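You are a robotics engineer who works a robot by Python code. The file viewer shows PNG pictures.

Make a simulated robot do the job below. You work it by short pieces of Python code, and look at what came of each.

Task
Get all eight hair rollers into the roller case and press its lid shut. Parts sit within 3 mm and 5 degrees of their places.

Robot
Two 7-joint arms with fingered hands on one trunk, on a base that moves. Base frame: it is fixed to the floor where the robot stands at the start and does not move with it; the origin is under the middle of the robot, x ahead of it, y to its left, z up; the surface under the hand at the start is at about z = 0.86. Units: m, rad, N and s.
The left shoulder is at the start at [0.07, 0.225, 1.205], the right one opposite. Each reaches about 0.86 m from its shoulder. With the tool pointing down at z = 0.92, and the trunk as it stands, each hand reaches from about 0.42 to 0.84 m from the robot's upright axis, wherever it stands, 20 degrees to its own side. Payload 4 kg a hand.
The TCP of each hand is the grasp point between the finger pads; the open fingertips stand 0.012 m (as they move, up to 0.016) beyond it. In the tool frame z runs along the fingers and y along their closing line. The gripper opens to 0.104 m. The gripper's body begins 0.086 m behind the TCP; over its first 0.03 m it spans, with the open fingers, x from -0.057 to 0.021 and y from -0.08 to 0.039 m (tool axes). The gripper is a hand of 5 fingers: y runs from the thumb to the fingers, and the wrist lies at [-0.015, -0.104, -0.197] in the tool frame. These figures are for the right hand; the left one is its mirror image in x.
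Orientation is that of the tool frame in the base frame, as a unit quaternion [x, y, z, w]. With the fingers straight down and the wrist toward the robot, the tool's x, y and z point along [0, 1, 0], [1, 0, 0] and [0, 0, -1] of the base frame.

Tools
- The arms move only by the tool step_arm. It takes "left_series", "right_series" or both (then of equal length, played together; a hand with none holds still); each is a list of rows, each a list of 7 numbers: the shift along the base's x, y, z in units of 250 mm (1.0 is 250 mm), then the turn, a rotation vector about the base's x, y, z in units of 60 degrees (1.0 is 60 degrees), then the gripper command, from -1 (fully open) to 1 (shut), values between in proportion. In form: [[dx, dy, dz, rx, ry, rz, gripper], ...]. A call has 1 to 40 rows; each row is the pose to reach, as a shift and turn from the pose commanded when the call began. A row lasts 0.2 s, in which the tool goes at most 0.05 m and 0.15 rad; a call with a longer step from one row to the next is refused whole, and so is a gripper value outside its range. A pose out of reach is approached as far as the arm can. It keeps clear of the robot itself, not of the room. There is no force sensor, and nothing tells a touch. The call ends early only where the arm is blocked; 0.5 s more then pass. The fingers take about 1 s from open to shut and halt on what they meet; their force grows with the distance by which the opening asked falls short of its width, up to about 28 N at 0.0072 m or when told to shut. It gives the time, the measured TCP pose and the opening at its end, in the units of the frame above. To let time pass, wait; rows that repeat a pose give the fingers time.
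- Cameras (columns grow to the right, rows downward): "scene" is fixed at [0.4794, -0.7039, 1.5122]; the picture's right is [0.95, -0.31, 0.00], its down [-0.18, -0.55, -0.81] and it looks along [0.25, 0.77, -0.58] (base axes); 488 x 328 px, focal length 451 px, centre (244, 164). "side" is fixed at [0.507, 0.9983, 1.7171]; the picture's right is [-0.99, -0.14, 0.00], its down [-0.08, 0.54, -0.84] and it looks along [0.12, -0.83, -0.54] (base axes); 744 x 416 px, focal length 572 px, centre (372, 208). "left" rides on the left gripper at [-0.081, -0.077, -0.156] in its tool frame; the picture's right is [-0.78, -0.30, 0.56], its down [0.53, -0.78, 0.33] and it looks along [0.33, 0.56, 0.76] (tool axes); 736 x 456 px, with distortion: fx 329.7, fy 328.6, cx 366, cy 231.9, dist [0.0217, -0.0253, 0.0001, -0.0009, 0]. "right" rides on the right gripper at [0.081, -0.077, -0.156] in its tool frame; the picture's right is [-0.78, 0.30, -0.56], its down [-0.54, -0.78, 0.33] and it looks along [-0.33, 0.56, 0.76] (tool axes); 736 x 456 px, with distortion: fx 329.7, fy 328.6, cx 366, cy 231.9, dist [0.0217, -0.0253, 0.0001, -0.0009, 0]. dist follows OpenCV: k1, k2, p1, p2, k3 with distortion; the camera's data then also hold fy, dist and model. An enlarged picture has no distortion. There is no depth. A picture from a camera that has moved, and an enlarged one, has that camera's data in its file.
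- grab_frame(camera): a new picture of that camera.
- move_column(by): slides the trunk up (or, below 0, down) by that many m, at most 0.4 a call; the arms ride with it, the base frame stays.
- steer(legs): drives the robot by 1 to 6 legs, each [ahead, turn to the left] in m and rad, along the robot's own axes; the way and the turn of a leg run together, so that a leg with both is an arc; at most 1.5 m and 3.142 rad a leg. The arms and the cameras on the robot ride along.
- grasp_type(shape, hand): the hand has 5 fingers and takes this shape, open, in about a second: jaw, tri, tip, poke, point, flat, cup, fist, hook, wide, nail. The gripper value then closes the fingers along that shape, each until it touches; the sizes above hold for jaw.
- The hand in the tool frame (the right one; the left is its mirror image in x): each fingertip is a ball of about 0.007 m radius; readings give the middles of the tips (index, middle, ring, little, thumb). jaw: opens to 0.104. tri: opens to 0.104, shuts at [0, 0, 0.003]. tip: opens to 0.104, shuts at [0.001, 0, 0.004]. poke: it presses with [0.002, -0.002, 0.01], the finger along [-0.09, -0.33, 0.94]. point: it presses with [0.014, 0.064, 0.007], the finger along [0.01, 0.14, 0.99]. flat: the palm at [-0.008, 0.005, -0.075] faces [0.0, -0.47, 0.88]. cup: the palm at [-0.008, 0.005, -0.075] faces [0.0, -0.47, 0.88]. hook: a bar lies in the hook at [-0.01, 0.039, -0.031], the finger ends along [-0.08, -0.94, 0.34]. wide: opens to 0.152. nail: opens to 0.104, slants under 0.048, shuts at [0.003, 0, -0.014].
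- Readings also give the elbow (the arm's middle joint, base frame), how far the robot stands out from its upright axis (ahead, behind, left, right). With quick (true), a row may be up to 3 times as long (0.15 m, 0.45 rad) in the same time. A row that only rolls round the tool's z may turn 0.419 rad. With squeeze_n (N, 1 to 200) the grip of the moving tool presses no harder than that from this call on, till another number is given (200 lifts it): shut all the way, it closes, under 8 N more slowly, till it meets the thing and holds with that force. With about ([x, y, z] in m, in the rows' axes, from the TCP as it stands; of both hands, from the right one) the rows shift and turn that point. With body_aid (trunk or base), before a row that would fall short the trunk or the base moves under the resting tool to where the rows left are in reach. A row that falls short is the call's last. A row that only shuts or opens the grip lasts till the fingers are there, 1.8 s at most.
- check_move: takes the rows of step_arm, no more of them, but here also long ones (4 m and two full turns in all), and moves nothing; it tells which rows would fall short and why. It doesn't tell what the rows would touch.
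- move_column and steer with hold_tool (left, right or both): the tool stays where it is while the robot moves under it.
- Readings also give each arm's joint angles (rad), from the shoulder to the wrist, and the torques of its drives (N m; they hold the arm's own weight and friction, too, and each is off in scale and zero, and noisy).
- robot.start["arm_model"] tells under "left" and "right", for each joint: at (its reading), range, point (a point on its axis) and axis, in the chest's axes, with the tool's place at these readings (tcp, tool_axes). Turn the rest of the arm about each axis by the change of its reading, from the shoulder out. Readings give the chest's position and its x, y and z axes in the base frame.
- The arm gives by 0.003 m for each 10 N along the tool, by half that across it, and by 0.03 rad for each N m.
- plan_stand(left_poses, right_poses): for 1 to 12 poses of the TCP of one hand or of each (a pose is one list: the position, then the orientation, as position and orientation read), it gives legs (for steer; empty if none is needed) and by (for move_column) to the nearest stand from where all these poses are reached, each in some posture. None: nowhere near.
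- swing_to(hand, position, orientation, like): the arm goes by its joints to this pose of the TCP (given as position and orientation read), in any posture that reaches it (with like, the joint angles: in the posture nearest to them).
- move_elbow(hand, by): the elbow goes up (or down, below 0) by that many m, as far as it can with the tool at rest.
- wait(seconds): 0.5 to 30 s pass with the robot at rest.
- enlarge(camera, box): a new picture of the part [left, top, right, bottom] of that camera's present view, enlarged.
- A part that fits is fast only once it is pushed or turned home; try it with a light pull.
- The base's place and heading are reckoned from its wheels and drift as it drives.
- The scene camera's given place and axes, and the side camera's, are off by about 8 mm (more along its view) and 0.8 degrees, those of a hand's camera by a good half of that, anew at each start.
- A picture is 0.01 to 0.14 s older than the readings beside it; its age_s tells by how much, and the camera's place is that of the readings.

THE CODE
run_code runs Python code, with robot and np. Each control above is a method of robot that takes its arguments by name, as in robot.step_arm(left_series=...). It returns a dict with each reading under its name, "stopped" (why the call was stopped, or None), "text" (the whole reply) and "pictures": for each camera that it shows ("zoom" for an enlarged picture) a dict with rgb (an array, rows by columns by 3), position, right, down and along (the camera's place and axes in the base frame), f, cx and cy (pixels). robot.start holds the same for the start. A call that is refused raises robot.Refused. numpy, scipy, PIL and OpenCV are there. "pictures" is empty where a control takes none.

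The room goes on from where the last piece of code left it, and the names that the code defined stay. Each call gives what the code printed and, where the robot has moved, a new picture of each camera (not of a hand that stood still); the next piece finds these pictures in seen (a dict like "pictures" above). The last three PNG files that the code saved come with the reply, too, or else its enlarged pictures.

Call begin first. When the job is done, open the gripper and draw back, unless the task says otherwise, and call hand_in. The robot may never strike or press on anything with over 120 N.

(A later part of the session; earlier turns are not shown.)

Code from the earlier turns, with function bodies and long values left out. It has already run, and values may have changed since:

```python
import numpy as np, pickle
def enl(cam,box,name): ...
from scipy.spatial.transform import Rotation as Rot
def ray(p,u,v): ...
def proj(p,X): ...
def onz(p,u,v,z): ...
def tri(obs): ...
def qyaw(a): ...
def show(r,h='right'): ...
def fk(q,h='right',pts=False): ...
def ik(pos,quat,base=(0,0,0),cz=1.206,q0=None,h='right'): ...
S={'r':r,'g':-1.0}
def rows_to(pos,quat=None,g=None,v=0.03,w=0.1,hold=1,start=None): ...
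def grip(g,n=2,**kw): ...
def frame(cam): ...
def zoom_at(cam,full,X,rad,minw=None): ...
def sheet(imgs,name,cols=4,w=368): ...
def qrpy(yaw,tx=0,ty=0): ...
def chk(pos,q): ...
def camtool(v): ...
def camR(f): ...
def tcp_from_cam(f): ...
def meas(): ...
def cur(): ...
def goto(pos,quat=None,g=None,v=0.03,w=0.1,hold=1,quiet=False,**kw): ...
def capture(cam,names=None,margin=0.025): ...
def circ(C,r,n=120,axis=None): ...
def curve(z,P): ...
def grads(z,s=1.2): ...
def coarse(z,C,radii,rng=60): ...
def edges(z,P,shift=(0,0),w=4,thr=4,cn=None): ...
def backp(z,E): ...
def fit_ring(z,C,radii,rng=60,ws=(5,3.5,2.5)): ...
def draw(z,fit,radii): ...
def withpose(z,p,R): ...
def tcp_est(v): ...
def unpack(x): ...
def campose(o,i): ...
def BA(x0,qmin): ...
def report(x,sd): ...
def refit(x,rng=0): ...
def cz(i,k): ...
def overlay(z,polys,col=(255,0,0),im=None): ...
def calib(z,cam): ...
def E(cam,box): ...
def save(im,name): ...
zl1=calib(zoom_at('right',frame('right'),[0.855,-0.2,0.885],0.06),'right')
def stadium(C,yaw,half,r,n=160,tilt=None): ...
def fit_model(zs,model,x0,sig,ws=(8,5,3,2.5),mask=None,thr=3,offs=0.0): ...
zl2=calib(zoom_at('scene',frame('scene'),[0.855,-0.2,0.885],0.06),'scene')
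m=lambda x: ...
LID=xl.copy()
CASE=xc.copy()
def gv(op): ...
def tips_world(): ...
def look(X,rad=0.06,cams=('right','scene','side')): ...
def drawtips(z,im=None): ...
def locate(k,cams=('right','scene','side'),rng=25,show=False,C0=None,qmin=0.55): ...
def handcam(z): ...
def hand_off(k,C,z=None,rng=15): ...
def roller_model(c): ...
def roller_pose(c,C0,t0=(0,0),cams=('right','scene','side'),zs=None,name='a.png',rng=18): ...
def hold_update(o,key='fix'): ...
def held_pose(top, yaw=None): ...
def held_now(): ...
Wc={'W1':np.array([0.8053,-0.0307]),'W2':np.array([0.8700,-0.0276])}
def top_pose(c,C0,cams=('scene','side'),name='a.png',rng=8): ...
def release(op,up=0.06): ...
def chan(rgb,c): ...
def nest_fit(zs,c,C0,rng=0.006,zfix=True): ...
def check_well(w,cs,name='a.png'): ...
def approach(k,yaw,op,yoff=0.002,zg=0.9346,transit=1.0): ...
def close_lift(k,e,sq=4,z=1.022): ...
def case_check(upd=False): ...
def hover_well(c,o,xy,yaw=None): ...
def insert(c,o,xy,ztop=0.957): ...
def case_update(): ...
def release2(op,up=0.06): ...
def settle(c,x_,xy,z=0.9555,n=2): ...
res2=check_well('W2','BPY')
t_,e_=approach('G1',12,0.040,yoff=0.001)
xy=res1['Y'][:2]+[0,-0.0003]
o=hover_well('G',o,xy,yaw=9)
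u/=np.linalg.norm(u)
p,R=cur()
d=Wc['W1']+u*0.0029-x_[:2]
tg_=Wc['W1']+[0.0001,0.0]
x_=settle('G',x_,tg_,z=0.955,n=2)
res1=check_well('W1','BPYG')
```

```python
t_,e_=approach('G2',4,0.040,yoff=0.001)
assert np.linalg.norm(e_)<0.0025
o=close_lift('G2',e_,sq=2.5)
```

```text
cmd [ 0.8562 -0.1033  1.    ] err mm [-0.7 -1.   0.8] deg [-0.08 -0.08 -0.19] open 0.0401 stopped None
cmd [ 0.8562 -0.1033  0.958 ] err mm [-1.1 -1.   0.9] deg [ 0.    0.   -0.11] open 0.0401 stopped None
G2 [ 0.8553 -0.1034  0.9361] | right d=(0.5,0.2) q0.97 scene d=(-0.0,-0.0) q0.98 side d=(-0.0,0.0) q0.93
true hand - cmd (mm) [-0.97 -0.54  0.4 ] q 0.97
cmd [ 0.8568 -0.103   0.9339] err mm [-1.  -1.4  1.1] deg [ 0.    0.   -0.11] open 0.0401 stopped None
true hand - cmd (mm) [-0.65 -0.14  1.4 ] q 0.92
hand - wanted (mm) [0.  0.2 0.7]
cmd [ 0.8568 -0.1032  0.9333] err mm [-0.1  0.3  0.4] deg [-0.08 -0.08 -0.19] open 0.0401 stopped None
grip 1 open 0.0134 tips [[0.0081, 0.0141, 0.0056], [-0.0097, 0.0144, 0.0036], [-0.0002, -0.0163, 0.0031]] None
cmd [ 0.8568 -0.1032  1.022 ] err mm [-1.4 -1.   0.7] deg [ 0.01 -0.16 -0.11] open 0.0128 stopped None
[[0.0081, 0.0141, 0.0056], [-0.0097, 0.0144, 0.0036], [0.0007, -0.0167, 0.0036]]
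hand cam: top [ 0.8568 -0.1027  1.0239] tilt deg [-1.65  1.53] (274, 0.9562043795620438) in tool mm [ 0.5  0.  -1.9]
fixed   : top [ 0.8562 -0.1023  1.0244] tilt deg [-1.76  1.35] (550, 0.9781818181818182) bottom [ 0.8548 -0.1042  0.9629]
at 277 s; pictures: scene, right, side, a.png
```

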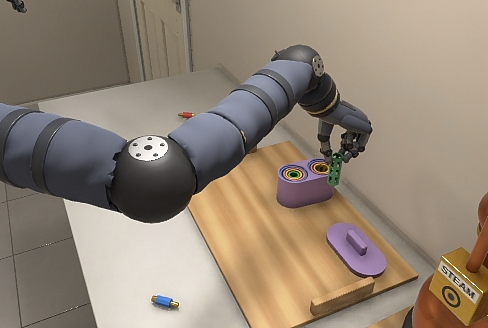

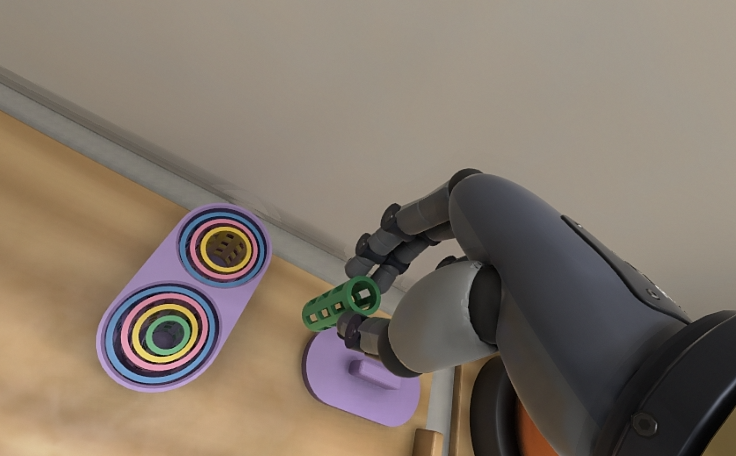

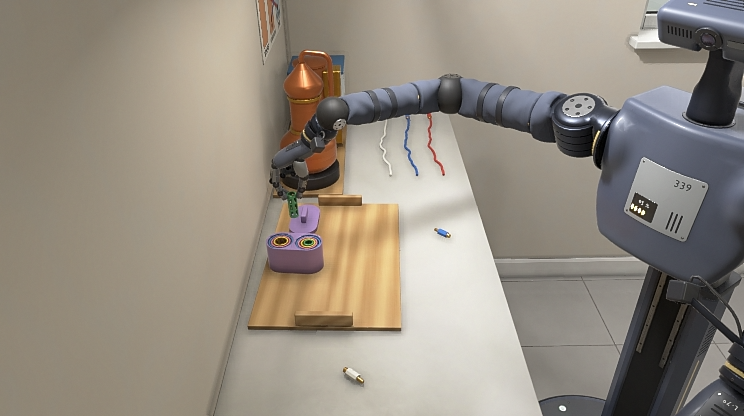

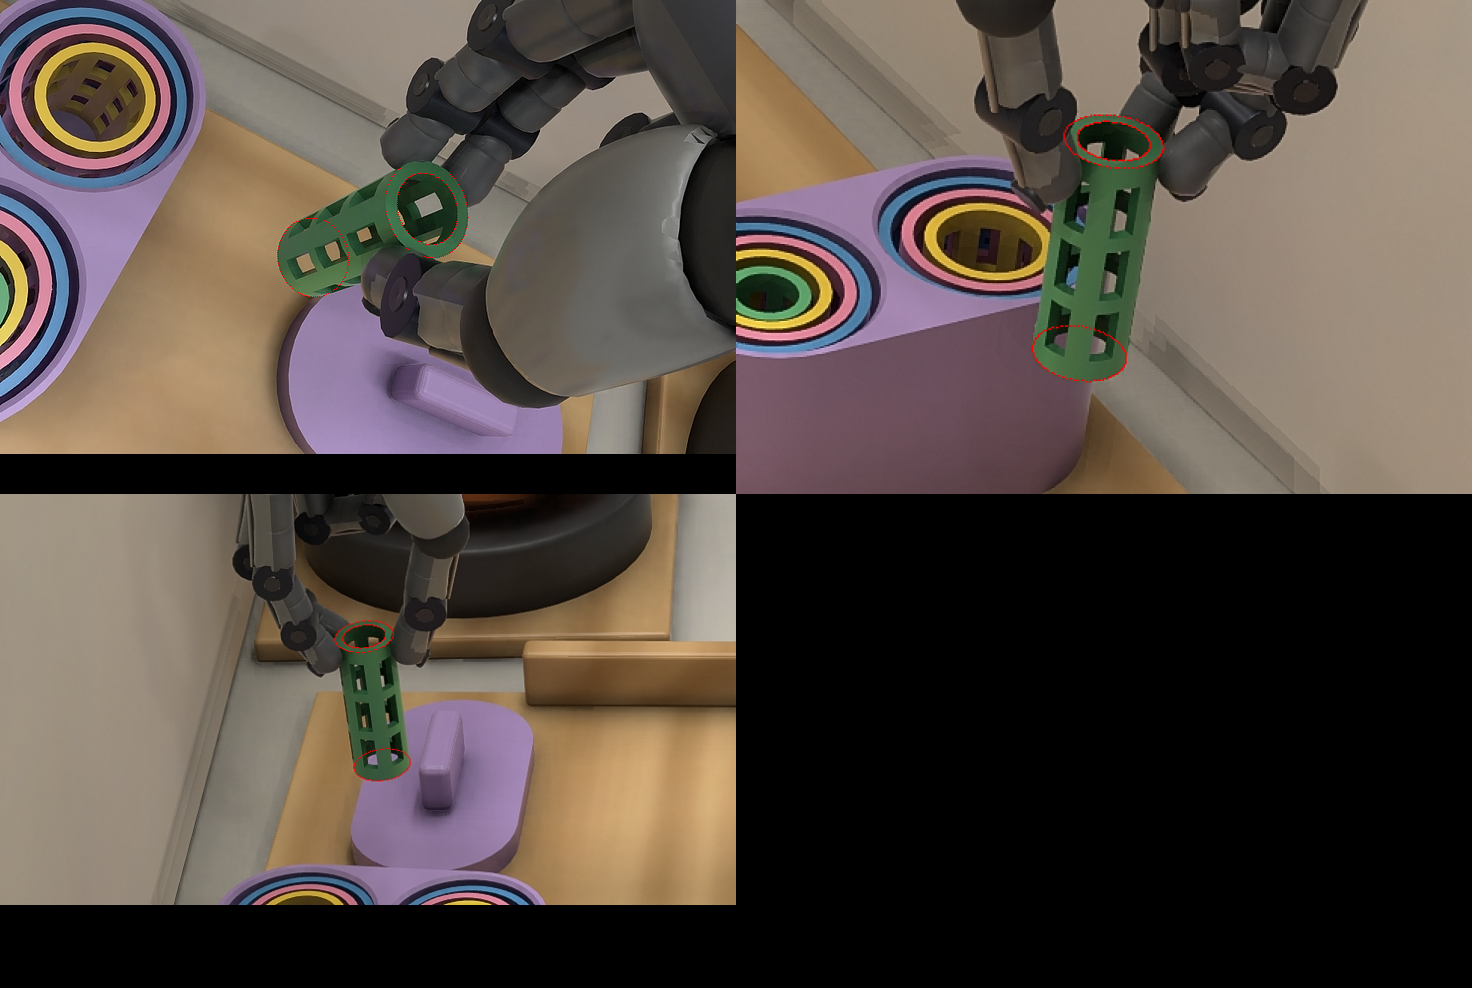

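```python
xy=res2['Y'][:2]+[0,0.0003]
o=hover_well('G',o,xy,yaw=9)
assert np.linalg.norm(o['bot'][:2]-xy)<0.003
x_=insert('G',o,xy,0.956)
u=Wc['W2']-res2['Y'][:2]; u/=np.linalg.norm(u)
p,R=cur(); d=Wc['W2']+u*0.0032-x_[:2]; print(d)
goto(p+np.r_[d,0],None,v=0.001,hold=2)
x_=top_pose('G',np.r_[x_[:2]+d,x_[2]],rng=6)
_=check_well('W2','BPY')
```

```text
cmd [ 0.8691 -0.0293  1.022 ] err mm [1.3 0.7 0.3] deg [-0.13  0.13 -0.24] open 0.0128 stopped None
cmd [ 0.8691 -0.0293  1.009 ] err mm [0.1 0.8 0.1] deg [-0.13  0.13 -0.24] open 0.0128 stopped None
hand cam: top [ 0.869  -0.0288  1.0111] tilt deg [-0.05  0.  ] (272, 0.9375) in tool mm [ 0.5  0.  -2. ]
fixed   : top [ 0.8685 -0.0283  1.0115] tilt deg [-0.09  0.1 ] (544, 0.9816176470588235) bottom [ 0.8684 -0.0284  0.9499]
case moved mm [-0.  0.  0.] deg 0.03 (300, 0.99)
cmd [ 0.8695 -0.0299  1.0055] err mm [0.3 0.6 0.3] deg [ 0.02  0.17 -0.24] open 0.0128 stopped None
cmd [ 0.8695 -0.0299  0.9895] err mm [-0.5  0.4 -0.1] deg [-0.14  0.16 -0.24] open 0.0128 stopped None
top [ 0.8689 -0.0291  0.9917] tilt [-0.09  0.15] (436, 0.9655963302752294)
 corr [0.1 0.2 0.3]
cmd [ 0.8696 -0.0297  0.9578] err mm [-0.9  1.2  0.1] deg [-0.14  0.16 -0.24] open 0.0128 stopped None
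top [ 0.8685 -0.0293  0.9596] tilt [-0.04  0.15] (446, 0.9775784753363229)
 corr [0.5 0.4 0.4]
cmd [ 0.87   -0.0294  0.9541] err mm [-0.1  0.3 -0.3] deg [-0.14  0.16 -0.31] open 0.0128 stopped None
top [ 0.8696 -0.0291  0.956 ] tilt [-0.33  0.19] (434, 0.9769585253456221)
 final off [ 0.6 -0.3 -0. ]
[0.001  0.0048]
cmd [ 0.871  -0.0246  0.9541] err mm [-1.4 -0.1  1.5] deg [-0.14  0.16 -0.31] open 0.0128 stopped None
top [ 0.8696 -0.0243  0.957 ] tilt [-0.35  0.13] (430, 0.9744186046511628)
W2 well seen at [[0.3, 0.5, -0.3], [-0.9, 2.8, 2.2]] [np.float64(0.42), np.float64(0.52)]
  B off mm [-1.1 -0.6] z 0.9403 score 29
  P off mm [-0.8 -0.8] z 0.9400 score 25
  Y off mm [-0.3  0.5] z 0.9401 score 28
at 287 s; pictures: scene, right, side, a.png
```

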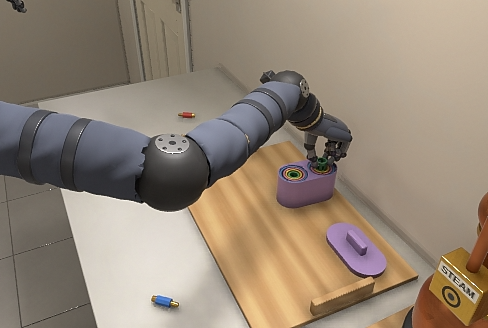

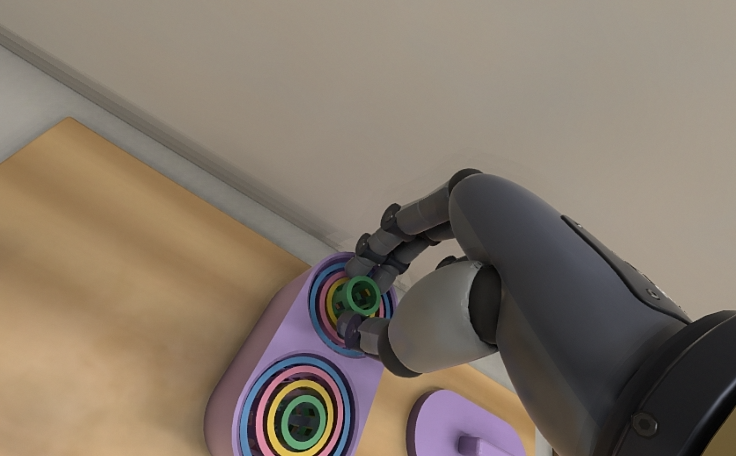

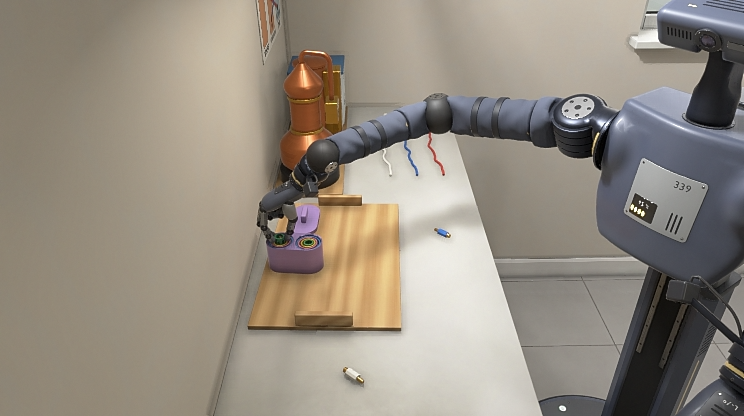

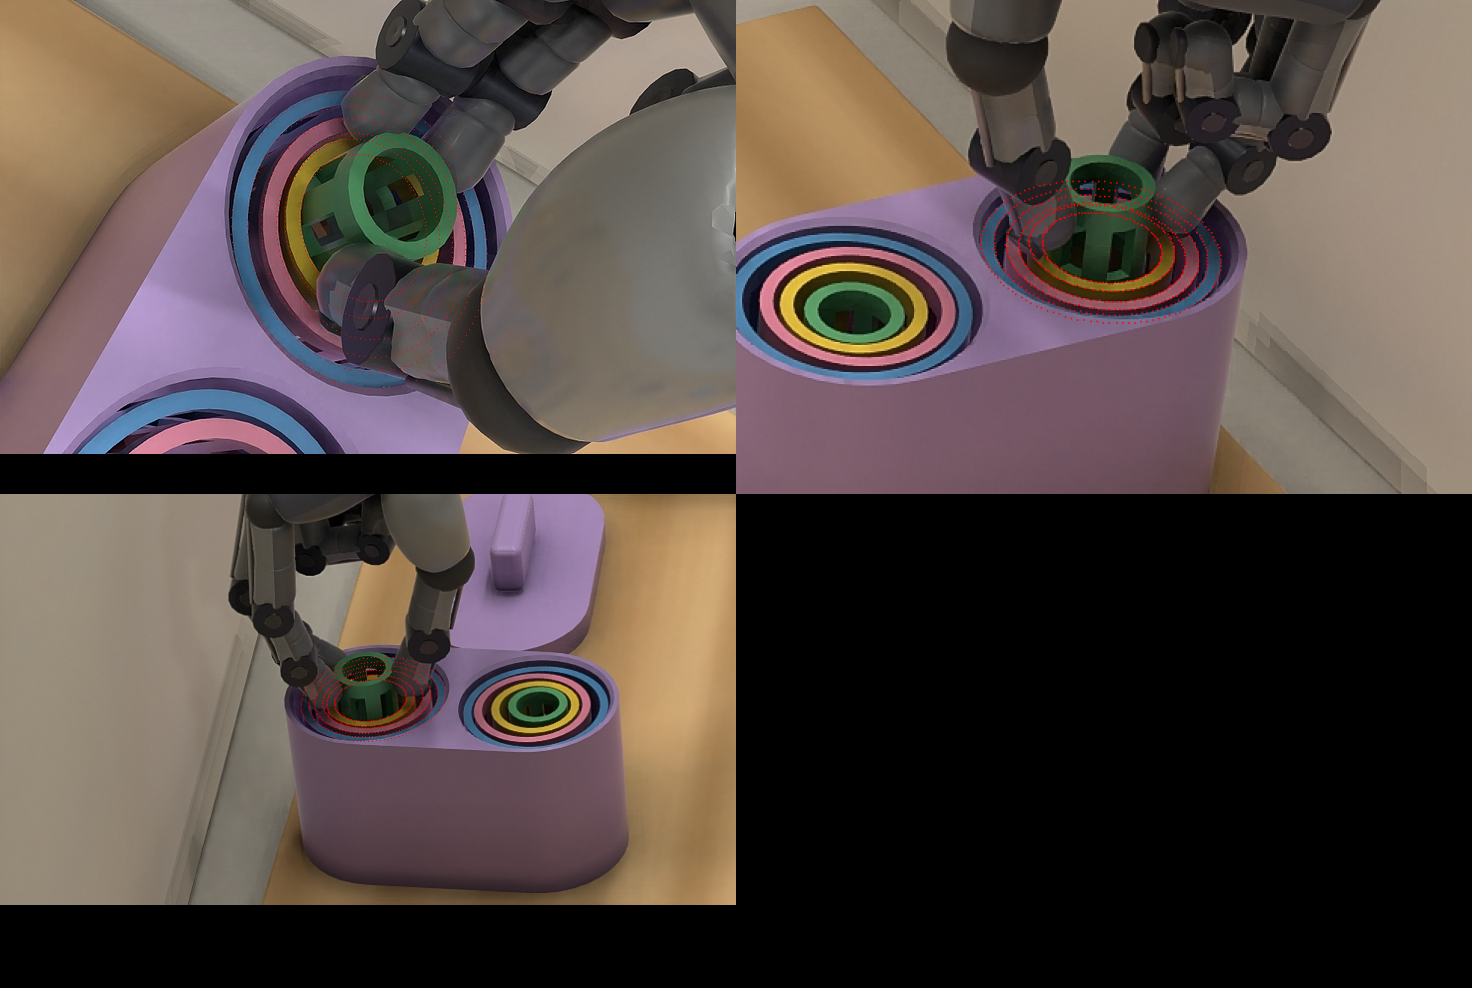

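```python
tg_=Wc['W2']+[0.0001,0.0001]
x_=settle('G',x_,tg_,z=0.9552,n=3)
assert np.linalg.norm(x_[:2]-tg_)<0.0012 and np.degrees(np.linalg.norm(x_[3:]))<2
release2(0.036)
res2=check_well('W2','BPYG')
```

```text
cmd [ 0.8711 -0.0273  0.9525] err mm [ 0.1 -0.   0.6] deg [-0.14  0.16 -0.31] open 0.0128 stopped None
top [ 0.87   -0.0268  0.955 ] tilt [-0.16  0.07] (437, 0.9794050343249427)
off [ 0.3  0.5 -0.2]
released 0.0326 [[0.009, 0.0251, 0.0033], [-0.0087, 0.0256, 0.0045], [0.0003, -0.026, 0.0037]]
cmd [ 0.8711 -0.0273  1.0125] err mm [-0.8 -0.9 -0.3] deg [-0.13 -0.01 -0.24] open 0.0326 stopped None
W2 well seen at [[-0.3, -0.5, 0.3], [-0.7, 1.7, 1.2]] [np.float64(0.8), np.float64(0.78)]
  B off mm [-1.1 -0.5] z 0.9401 score 65
  P off mm [-0.7 -0.7] z 0.9401 score 75
  Y off mm [-0.5  0.5] z 0.9402 score 80
  G off mm [0.6 0.9] z 0.9401 score 74
at 292 s; pictures: scene, right, side, a.png
```

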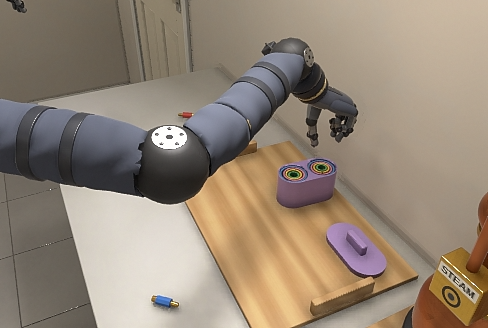

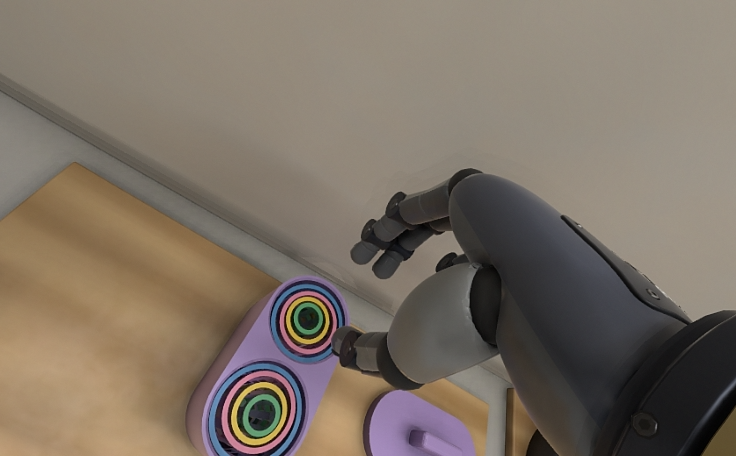

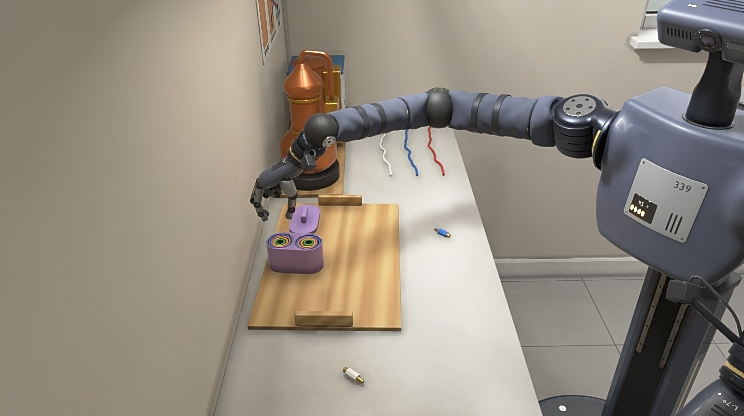

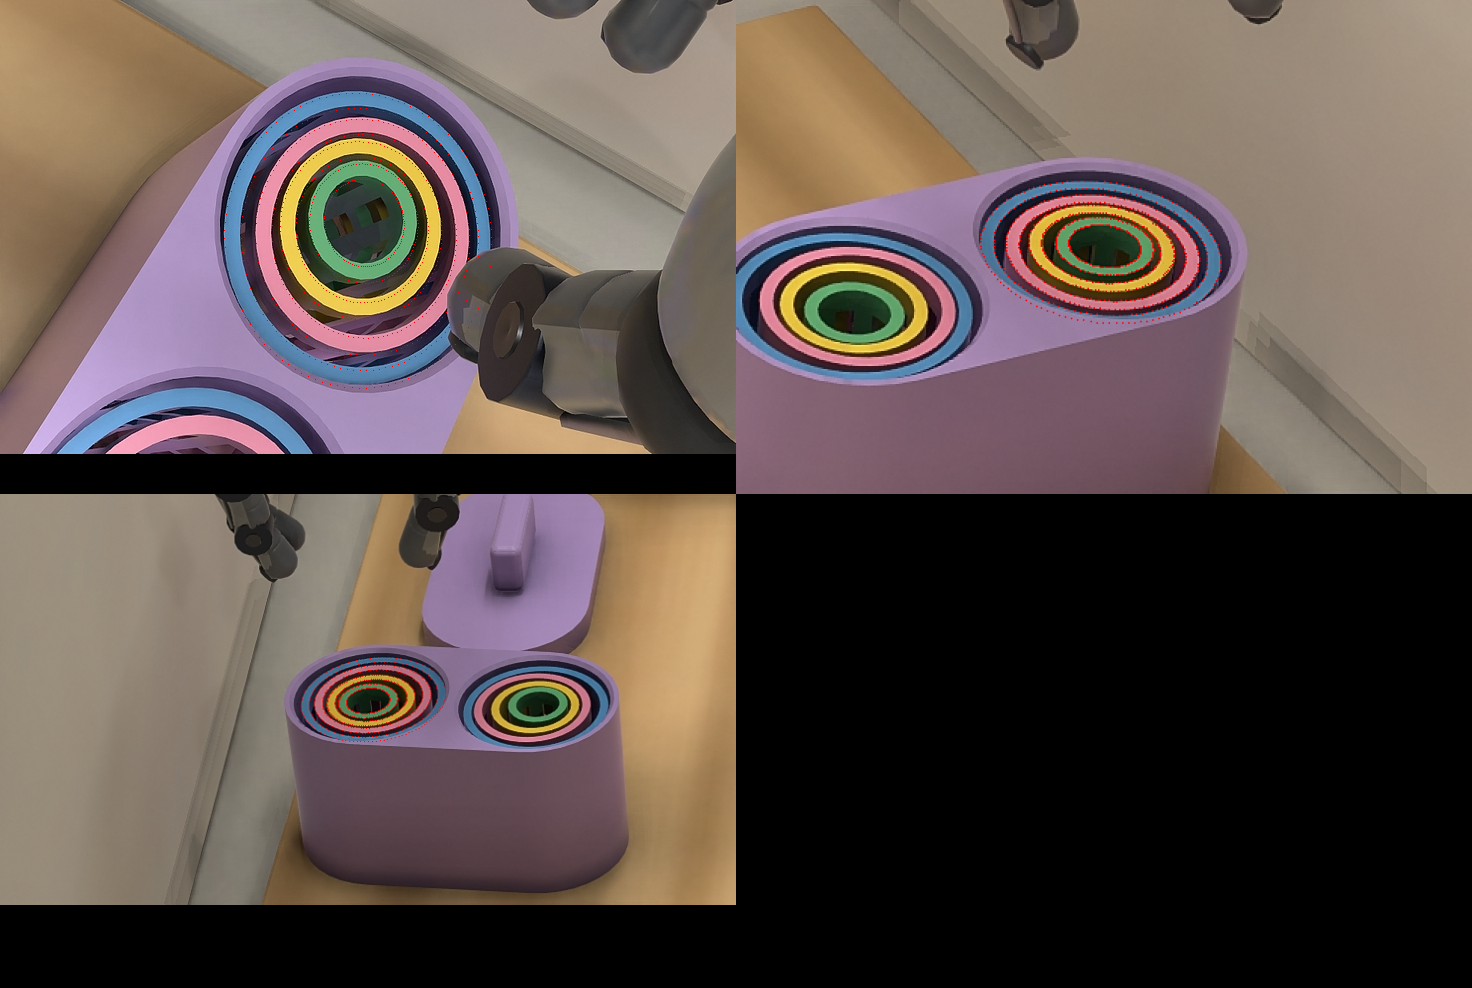

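```python
RL=Rot.from_euler('z',LID[3])
for a,b in [((352,186),(232.8,67)),((483,278),(303,147))]:
    X,e=tri([(zl1,*a),(zl2,*b)]); print(X,e,RL.inv().apply(X-LID[:3])*1000)
def box(C,R,l,w,h,n=30):
    P=[]
    for z in (0,h):
        for s in (-1,1):
            P+=[np.c_[np.linspace(-l/2,l/2,n),np.full(n,s*w/2),np.full(n,z)],np.c_[np.full(10,s*l/2),np.linspace(-w/2,w/2,10),np.full(10,z)]]
    return C+R.apply(np.vstack(P))
zs=look(LID[:3],0.06,('scene','side'))
m=lambda x:[stadium(x[:3],x[3],LID[4],LID[5])]
x_,q=fit_model(zs,m,LID[:4],[.003,.003,.003,.05],ws=(4,3,2.5)); print(x_,np.degrees(x_[3]),q)
sheet([overlay(z,[box(LID[:3],RL,0.046,0.013,0.02)]+m(x_)) for z in [zl1]+zs],'a.png',2,736)
base=(0.0303,0.0005,0.751)
for p,y in [([0.8606,-0.2074,0.897],6.7),([0.8373,-0.029,0.955],93),([0.8373,-0.029,0.99],93)]:
    q,e,er=ik(p,qyaw(y),base,q0=S['r']['right_joint angles']); print(p,y,q.round(2),e,er)
```

```text
[ 0.8536 -0.1862  0.908 ] [0.6, 0.6] [21.8725  4.4808 22.6599]
[ 0.8584 -0.2296  0.9063] [0.5, 0.5] [-21.8292   4.773   20.958 ]
[ 0.8606 -0.2074  0.8854  1.6874] 96.6823982490348 (296, 0.972972972972973)
[0.8606, -0.2074, 0.897] 6.7 [ 0.95  1.53 -1.29  1.21  1.37 -0.64  0.49] 0.00014538324231559187 7.648312375370883e-07
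[0.8373, -0.029, 0.955] 93 [ 1.16  0.98 -0.72  0.57  1.66 -1.52 -1.39] 0.0009859141015145724 2.7845980263462656e-06
[0.8373, -0.029, 0.99] 93 [ 1.23  1.   -0.74  0.6   1.65 -1.57 -1.34] 0.0009164131891052664 2.6120181487261765e-06
at 292 s; pictures: a.png
```

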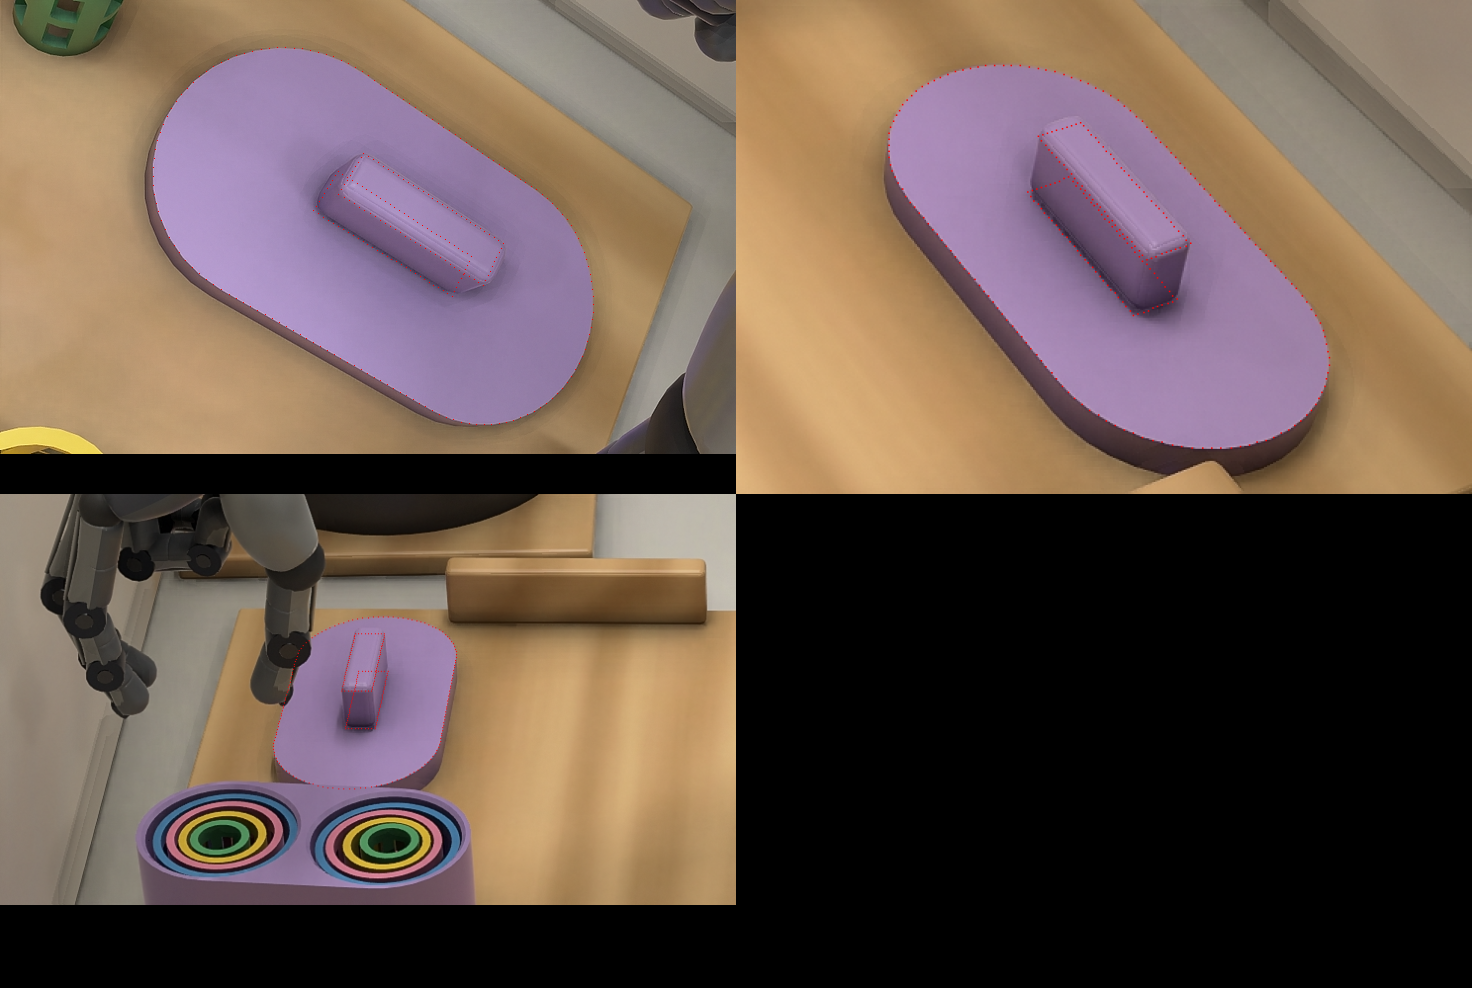

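```python
yl=np.degrees(LID[3])-90; ql=qrpy(yl); Rl=Rot.from_quat(ql)
tl=np.array([LID[0],LID[1],0.8995])+Rl.apply([0,0.001,0])
goto([tl[0],tl[1],1.0],ql,g=gv(0.034),v=0.025)
goto([tl[0],tl[1],0.93],ql,v=0.015,hold=8)
def lid_off():
    zs=look(LID[:3],0.065); m=lambda x:[stadium(x[:3],x[3],LID[4],LID[5])]
    xf,q=fit_model(zs[1:],m,LID[:4],[.003,.003,.003,.05],ws=(4,3,2.5)); print('lid moved',((xf[:3]-LID[:3])*1000).round(1),q)
    xh,qh=fit_model([handcam(zs[0])],m,LID[:4],[.003,.003,.003,.05],ws=(10,6,4,3,2.5)); print('hand-cmd',((xf[:3]-xh[:3])*1000).round(1),np.degrees(xf[3]-xh[3]).round(2),qh)
    sheet([drawtips(z,overlay(z,m(xf))) for z in zs],'a.png',2,736)
    assert q[0]>120 and q[1]>0.8 and np.linalg.norm(xf[:3]-LID[:3])<0.0015
    return xf[:3]-xh[:3]
off=np.clip(lid_off(),-0.002,0.002)
goto(tl-off*0.7,ql,v=0.008,hold=2)
off=lid_off(); print((cur()[0]+off-tl)*1000)
```

```text
cmd [ 0.8616 -0.2073  1.    ] err mm [ 0.8 -2.3  1.7] deg [ 0.1  -0.24  0.09] open 0.0316 stopped None
cmd [ 0.8616 -0.2073  0.93  ] err mm [-0.3 -0.   1. ] deg [-0.07 -0.25  0.09] open 0.0316 stopped None
lid moved [0.1 0.  0. ] (298, 0.9765100671140939)
hand-cmd [-0.   0.8  0.8] 0.13 (137, 0.9927007299270073)
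cmd [ 0.8616 -0.2078  0.899 ] err mm [-0.4  1.  -0.2] deg [-0.07 -0.25  0.02] open 0.0316 stopped None
lid moved [ 0.  -0.   0.1] (272, 0.9558823529411765)
hand-cmd [-0.2  0.8  0.8] 0.06 (110, 0.990909090909091)
[-0.2148  0.215   0.2192]
at 299 s; pictures: scene, right, side, a.png
```

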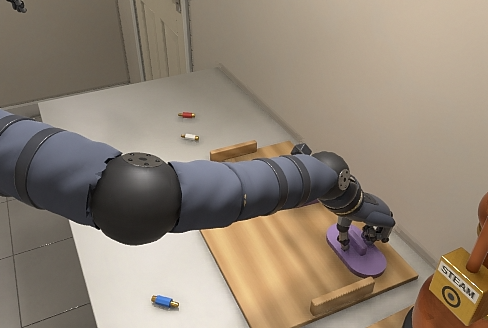

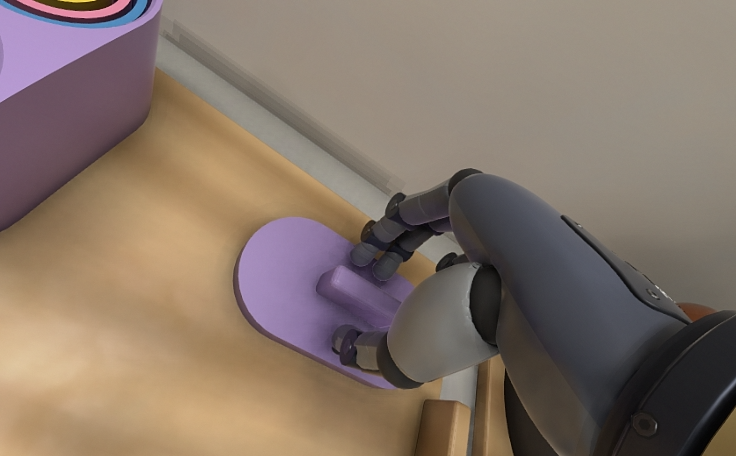

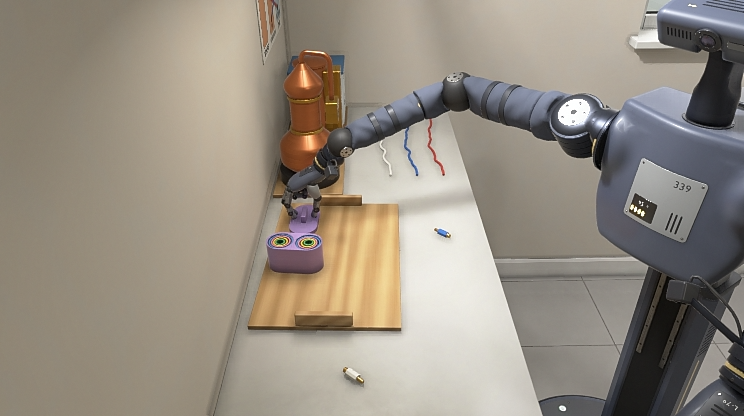

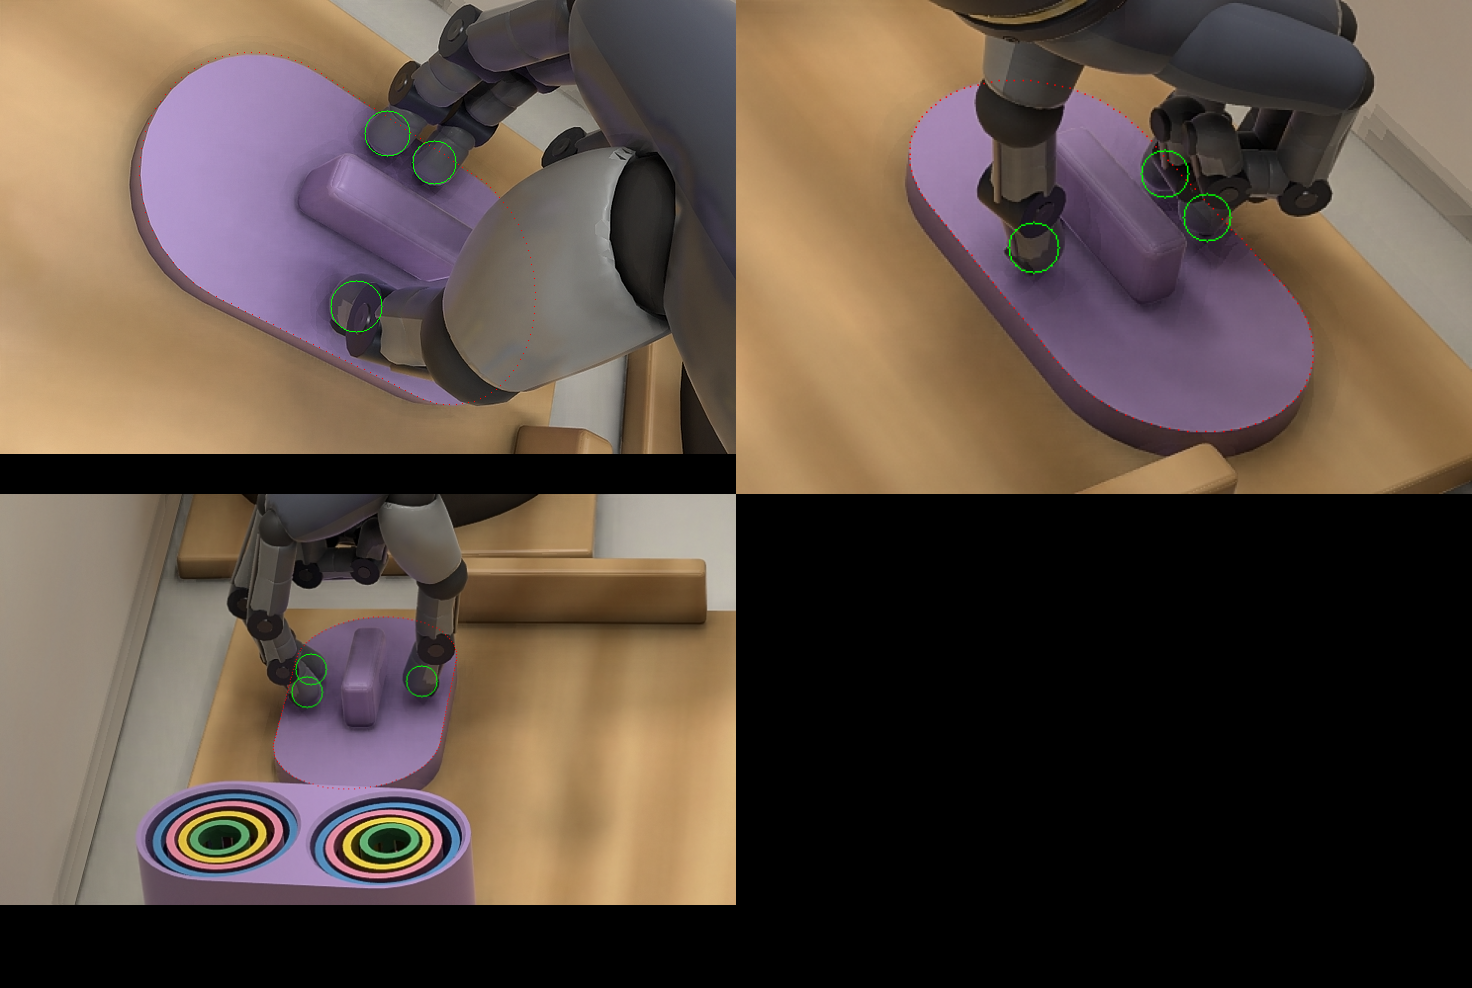

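```python
HL=0.0108
def lidR(x): return Rot.from_rotvec([x[4],x[5],0])*Rot.from_euler('z',x[3])
def lid_model(x):
    R=lidR(x); return [stadium(x[:3],x[3],LID[4],LID[5],tilt=x[4:6]),stadium(x[:3]+R.apply([0,0,-HL]),x[3],LID[4],LID[5]-0.0001,tilt=x[4:6])]
def lid_mask(z,x):
    P=lid_model(x)[1]; t=np.roll(P,-1,0)-np.roll(P,1,0); n=np.c_[t[:,1],-t[:,0]]; n/=np.linalg.norm(n,axis=1)[:,None]
    d=(z['position']-P)[:,:2]; d/=np.linalg.norm(d,axis=1)[:,None]
    return [np.ones(len(P),bool),(n*d).sum(1)>0.3]
def lid_pose(x0,name='a.png',cams=('right','scene','side'),ws=(10,7,5,3,2.5,2)):
    zs=look(np.array(x0[:3])-[0,0,0.005],0.058,cams); sig=[.003,.003,.003,.05,.05,.05]; out={'zs':zs}; ims=[]
    hz=[handcam(z) for z in zs if z['cam']=='right']; fx=[z for z in zs if z['cam']!='right']
    xf,q=fit_model(fx,lid_model,x0,sig,ws=ws,mask=lid_mask,thr=2.5); out['fix']=xf; out['q']=q
    print('fixed',xf[:3],'yaw,tilt deg',np.degrees(xf[3:]).round(2),q)
    if hz:
        xh,q=fit_model(hz,lid_model,xf,sig,ws=(10,7,5,3,2.5,2),mask=lid_mask,thr=2.5); out['hand']=xh
        print('hand ',xh[:3],'yaw,tilt deg',np.degrees(xh[3:]).round(2),q); ims.append(overlay(hz[0],lid_model(xh)))
    sheet(ims+[overlay(z,lid_model(xf)) for z in fx],name,2,736); return out
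grip(1,n=3,squeeze_n=6)
p,R=cur(); goto([p[0],p[1],0.915],None,v=0.006,hold=2)
goto([p[0],p[1],0.99],None,v=0.012,hold=3); print(S['r']['right_fingertips'])
ol=lid_pose(np.r_[LID[0]-0.001,LID[1],LID[2]+0.091,LID[3],0,0],ws=(16,12,8,5,3,2.5,2))
```

```text
grip 1 open 0.0065 tips [[0.0093, 0.0111, 0.0053], [-0.0084, 0.0121, 0.0035], [0.0003, -0.0128, 0.0041]] None
cmd [ 0.8616 -0.2078  0.915 ] err mm [ 0.6 -1.2  0.3] deg [ 0.1  -0.24  0.09] open 0.0065 stopped None
cmd [ 0.8616 -0.2078  0.99  ] err mm [-0.4  1.1  0. ] deg [0.07 0.25 0.25] open 0.0072 stopped None
[[0.0087, 0.0107, 0.0042], [-0.0093, 0.012, 0.0036], [-0.0248, -0.0035, -0.0655], [-0.0361, -0.0061, -0.0704], [0.0003, -0.0146, 0.0044]]
fixed [ 0.8598 -0.2067  0.9759] yaw,tilt deg [97.71 -0.53  0.05] (385, 0.9922077922077922)
hand  [ 0.8604 -0.2084  0.9761] yaw,tilt deg [97.9  -0.53  0.43] (176, 0.9886363636363636)
at 305 s; pictures: scene, right, side, a.png
```

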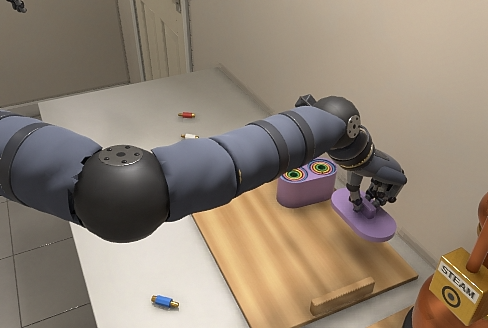

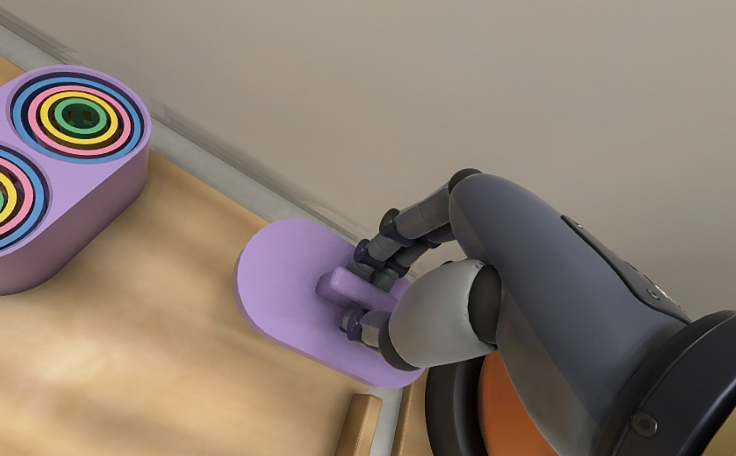

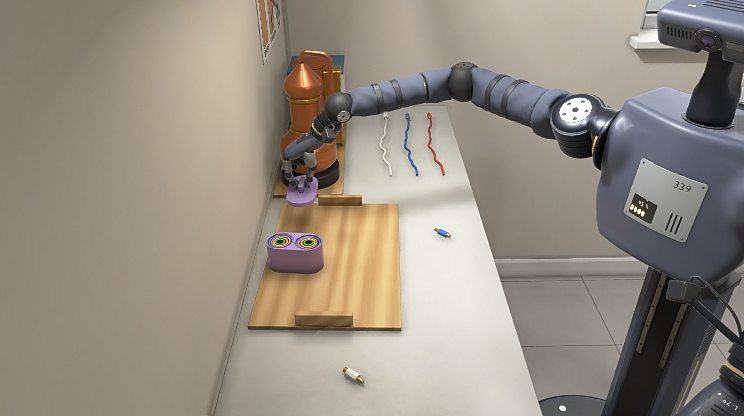

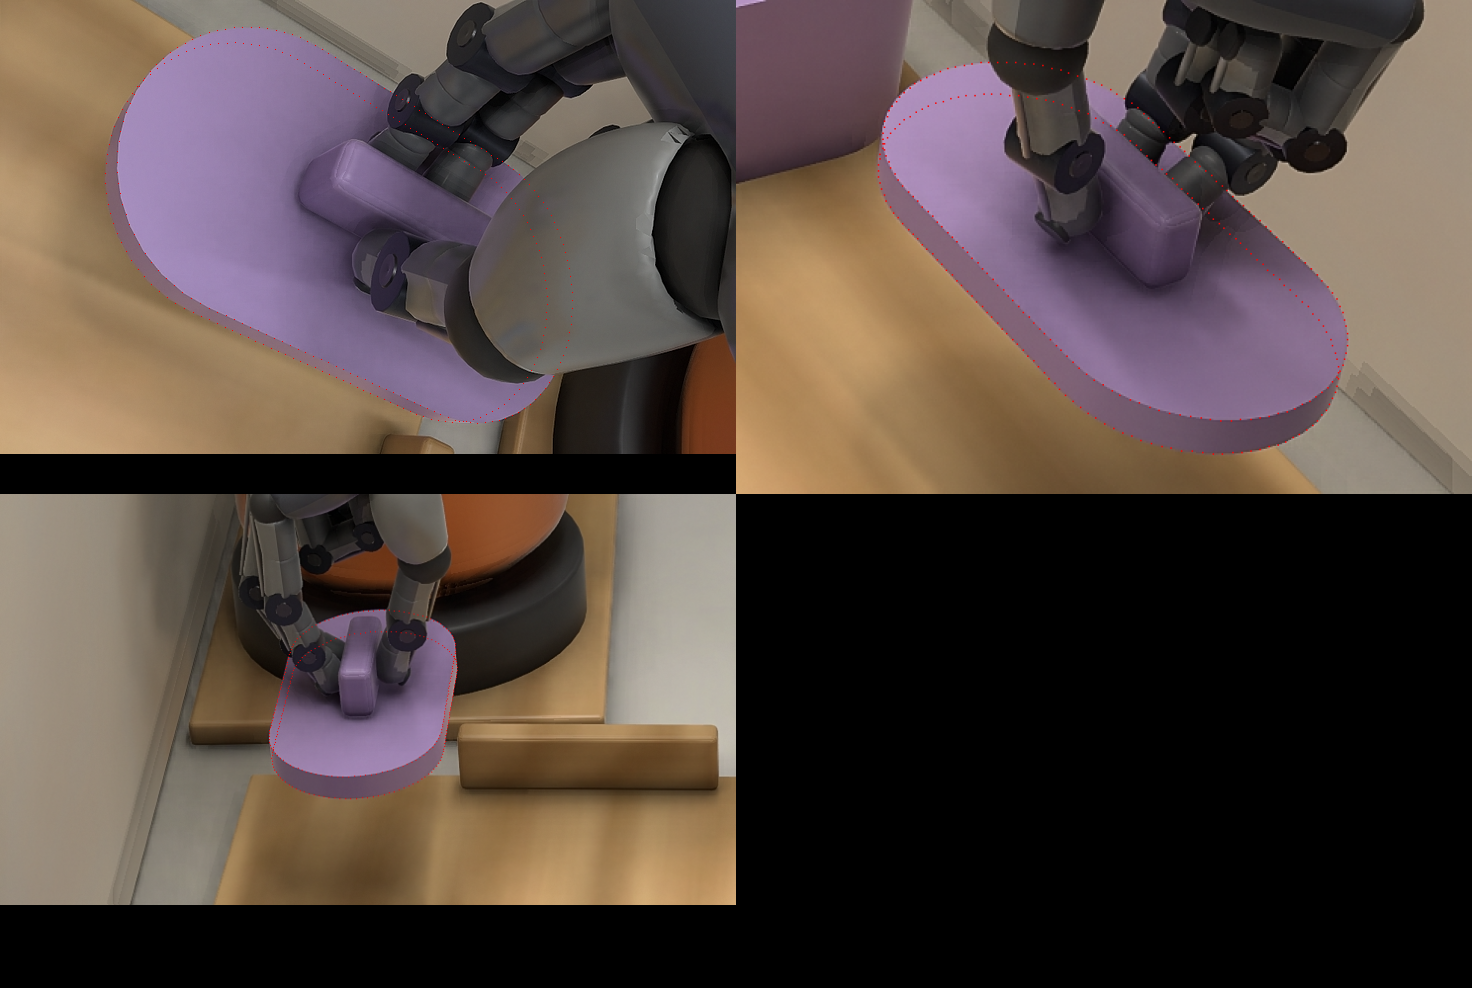

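```python
case_update(); res1=check_well('W1','BPYG',name='b.png'); res2=check_well('W2','BPYG',name='b.png')
def lid_hold(x):
    p,R=cur(); S['lid']=(R.inv().apply(x[:3]-p),R.inv()*lidR(x))
def lid_target(C,yaw):
    t,Rr=S['lid']; R=Rot.from_euler('z',yaw)*Rr.inv(); return np.array(C)-R.apply(t),R.as_quat()
def lid_now():
    t,Rr=S['lid']; p,R=cur(); M=(R*Rr).as_matrix(); return np.r_[p+R.apply(t),np.arctan2(M[1,0],M[0,0])%(2*np.pi),-M[1,2],M[0,2]]
lid_hold(ol['hand'])
YT=CASE[3]+np.pi
for C,y in [([0.835,-0.12,0.985],np.radians(140)),([CASE[0],CASE[1],0.98],YT)]:
    p,q=lid_target(C,y); assert chk(p,q); goto(p,q,v=0.015,w=0.08)
goto(*lid_target([CASE[0],CASE[1],0.963],YT),v=0.006,hold=4); print(S['r']['right_joint angles'])
ol=lid_pose(lid_now()); print('off',((ol['fix'][:2]-CASE[:2])*1000).round(2),np.degrees(ol['fix'][3]-YT))
```

```text
case moved mm [ 0. -0.  0.] deg 0.01 (269, 0.9962825278810409)
{'W1': array([ 0.805 , -0.0307]), 'W2': array([ 0.8696, -0.0274])}
W1 well seen at [[0.6, 1.0, -0.9], [-0.4, 1.3, 0.8]] [np.float64(0.46), np.float64(0.79)]
  B off mm [-0.4  0.7] z 0.9403 score 59
  P off mm [0.9 0.2] z 0.9401 score 67
  Y off mm [ 0.3 -0.6] z 0.9399 score 73
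  G off mm [-0.6 -1.8] z 0.9401 score 74
W2 well seen at [[0.8, 1.2, -1.2], [-0.9, 2.2, 1.6]] [np.float64(0.73), np.float64(0.76)]
  B off mm [-1.1 -0.5] z 0.9402 score 71
  P off mm [-0.7 -0.6] z 0.9400 score 77
  Y off mm [0.  0.5] z 0.9402 score 80
  G off mm [0.6 0.9] z 0.9401 score 78
cmd [ 0.8356 -0.1189  0.999 ] err mm [-0.4 -1.5  1.1] deg [-0.11 -0.13  0.07] open 0.0072 stopped None
cmd [ 0.837  -0.0279  0.994 ] err mm [-0.8  0.6  0.2] deg [0.09 0.09 0.12] open 0.0072 stopped None
cmd [ 0.837  -0.0279  0.977 ] err mm [ 0.5 -1.2  0.1] deg [ 0.09 -0.02 -0.11] open 0.0075 stopped None
[1.265, 1.03, -1.058, 0.585, 1.922, -1.442, -1.381]
fixed [ 0.8375 -0.0298  0.963 ] yaw,tilt deg [186.33   0.1    0.34] (407, 0.9877149877149877)
hand  [ 0.8377 -0.0289  0.963 ] yaw,tilt deg [186.34  -0.37   0.56] (161, 0.968944099378882)
off [ 0.21 -0.75] 3.321503161191617
at 313 s; pictures: scene, right, side, b.png, a.png
```

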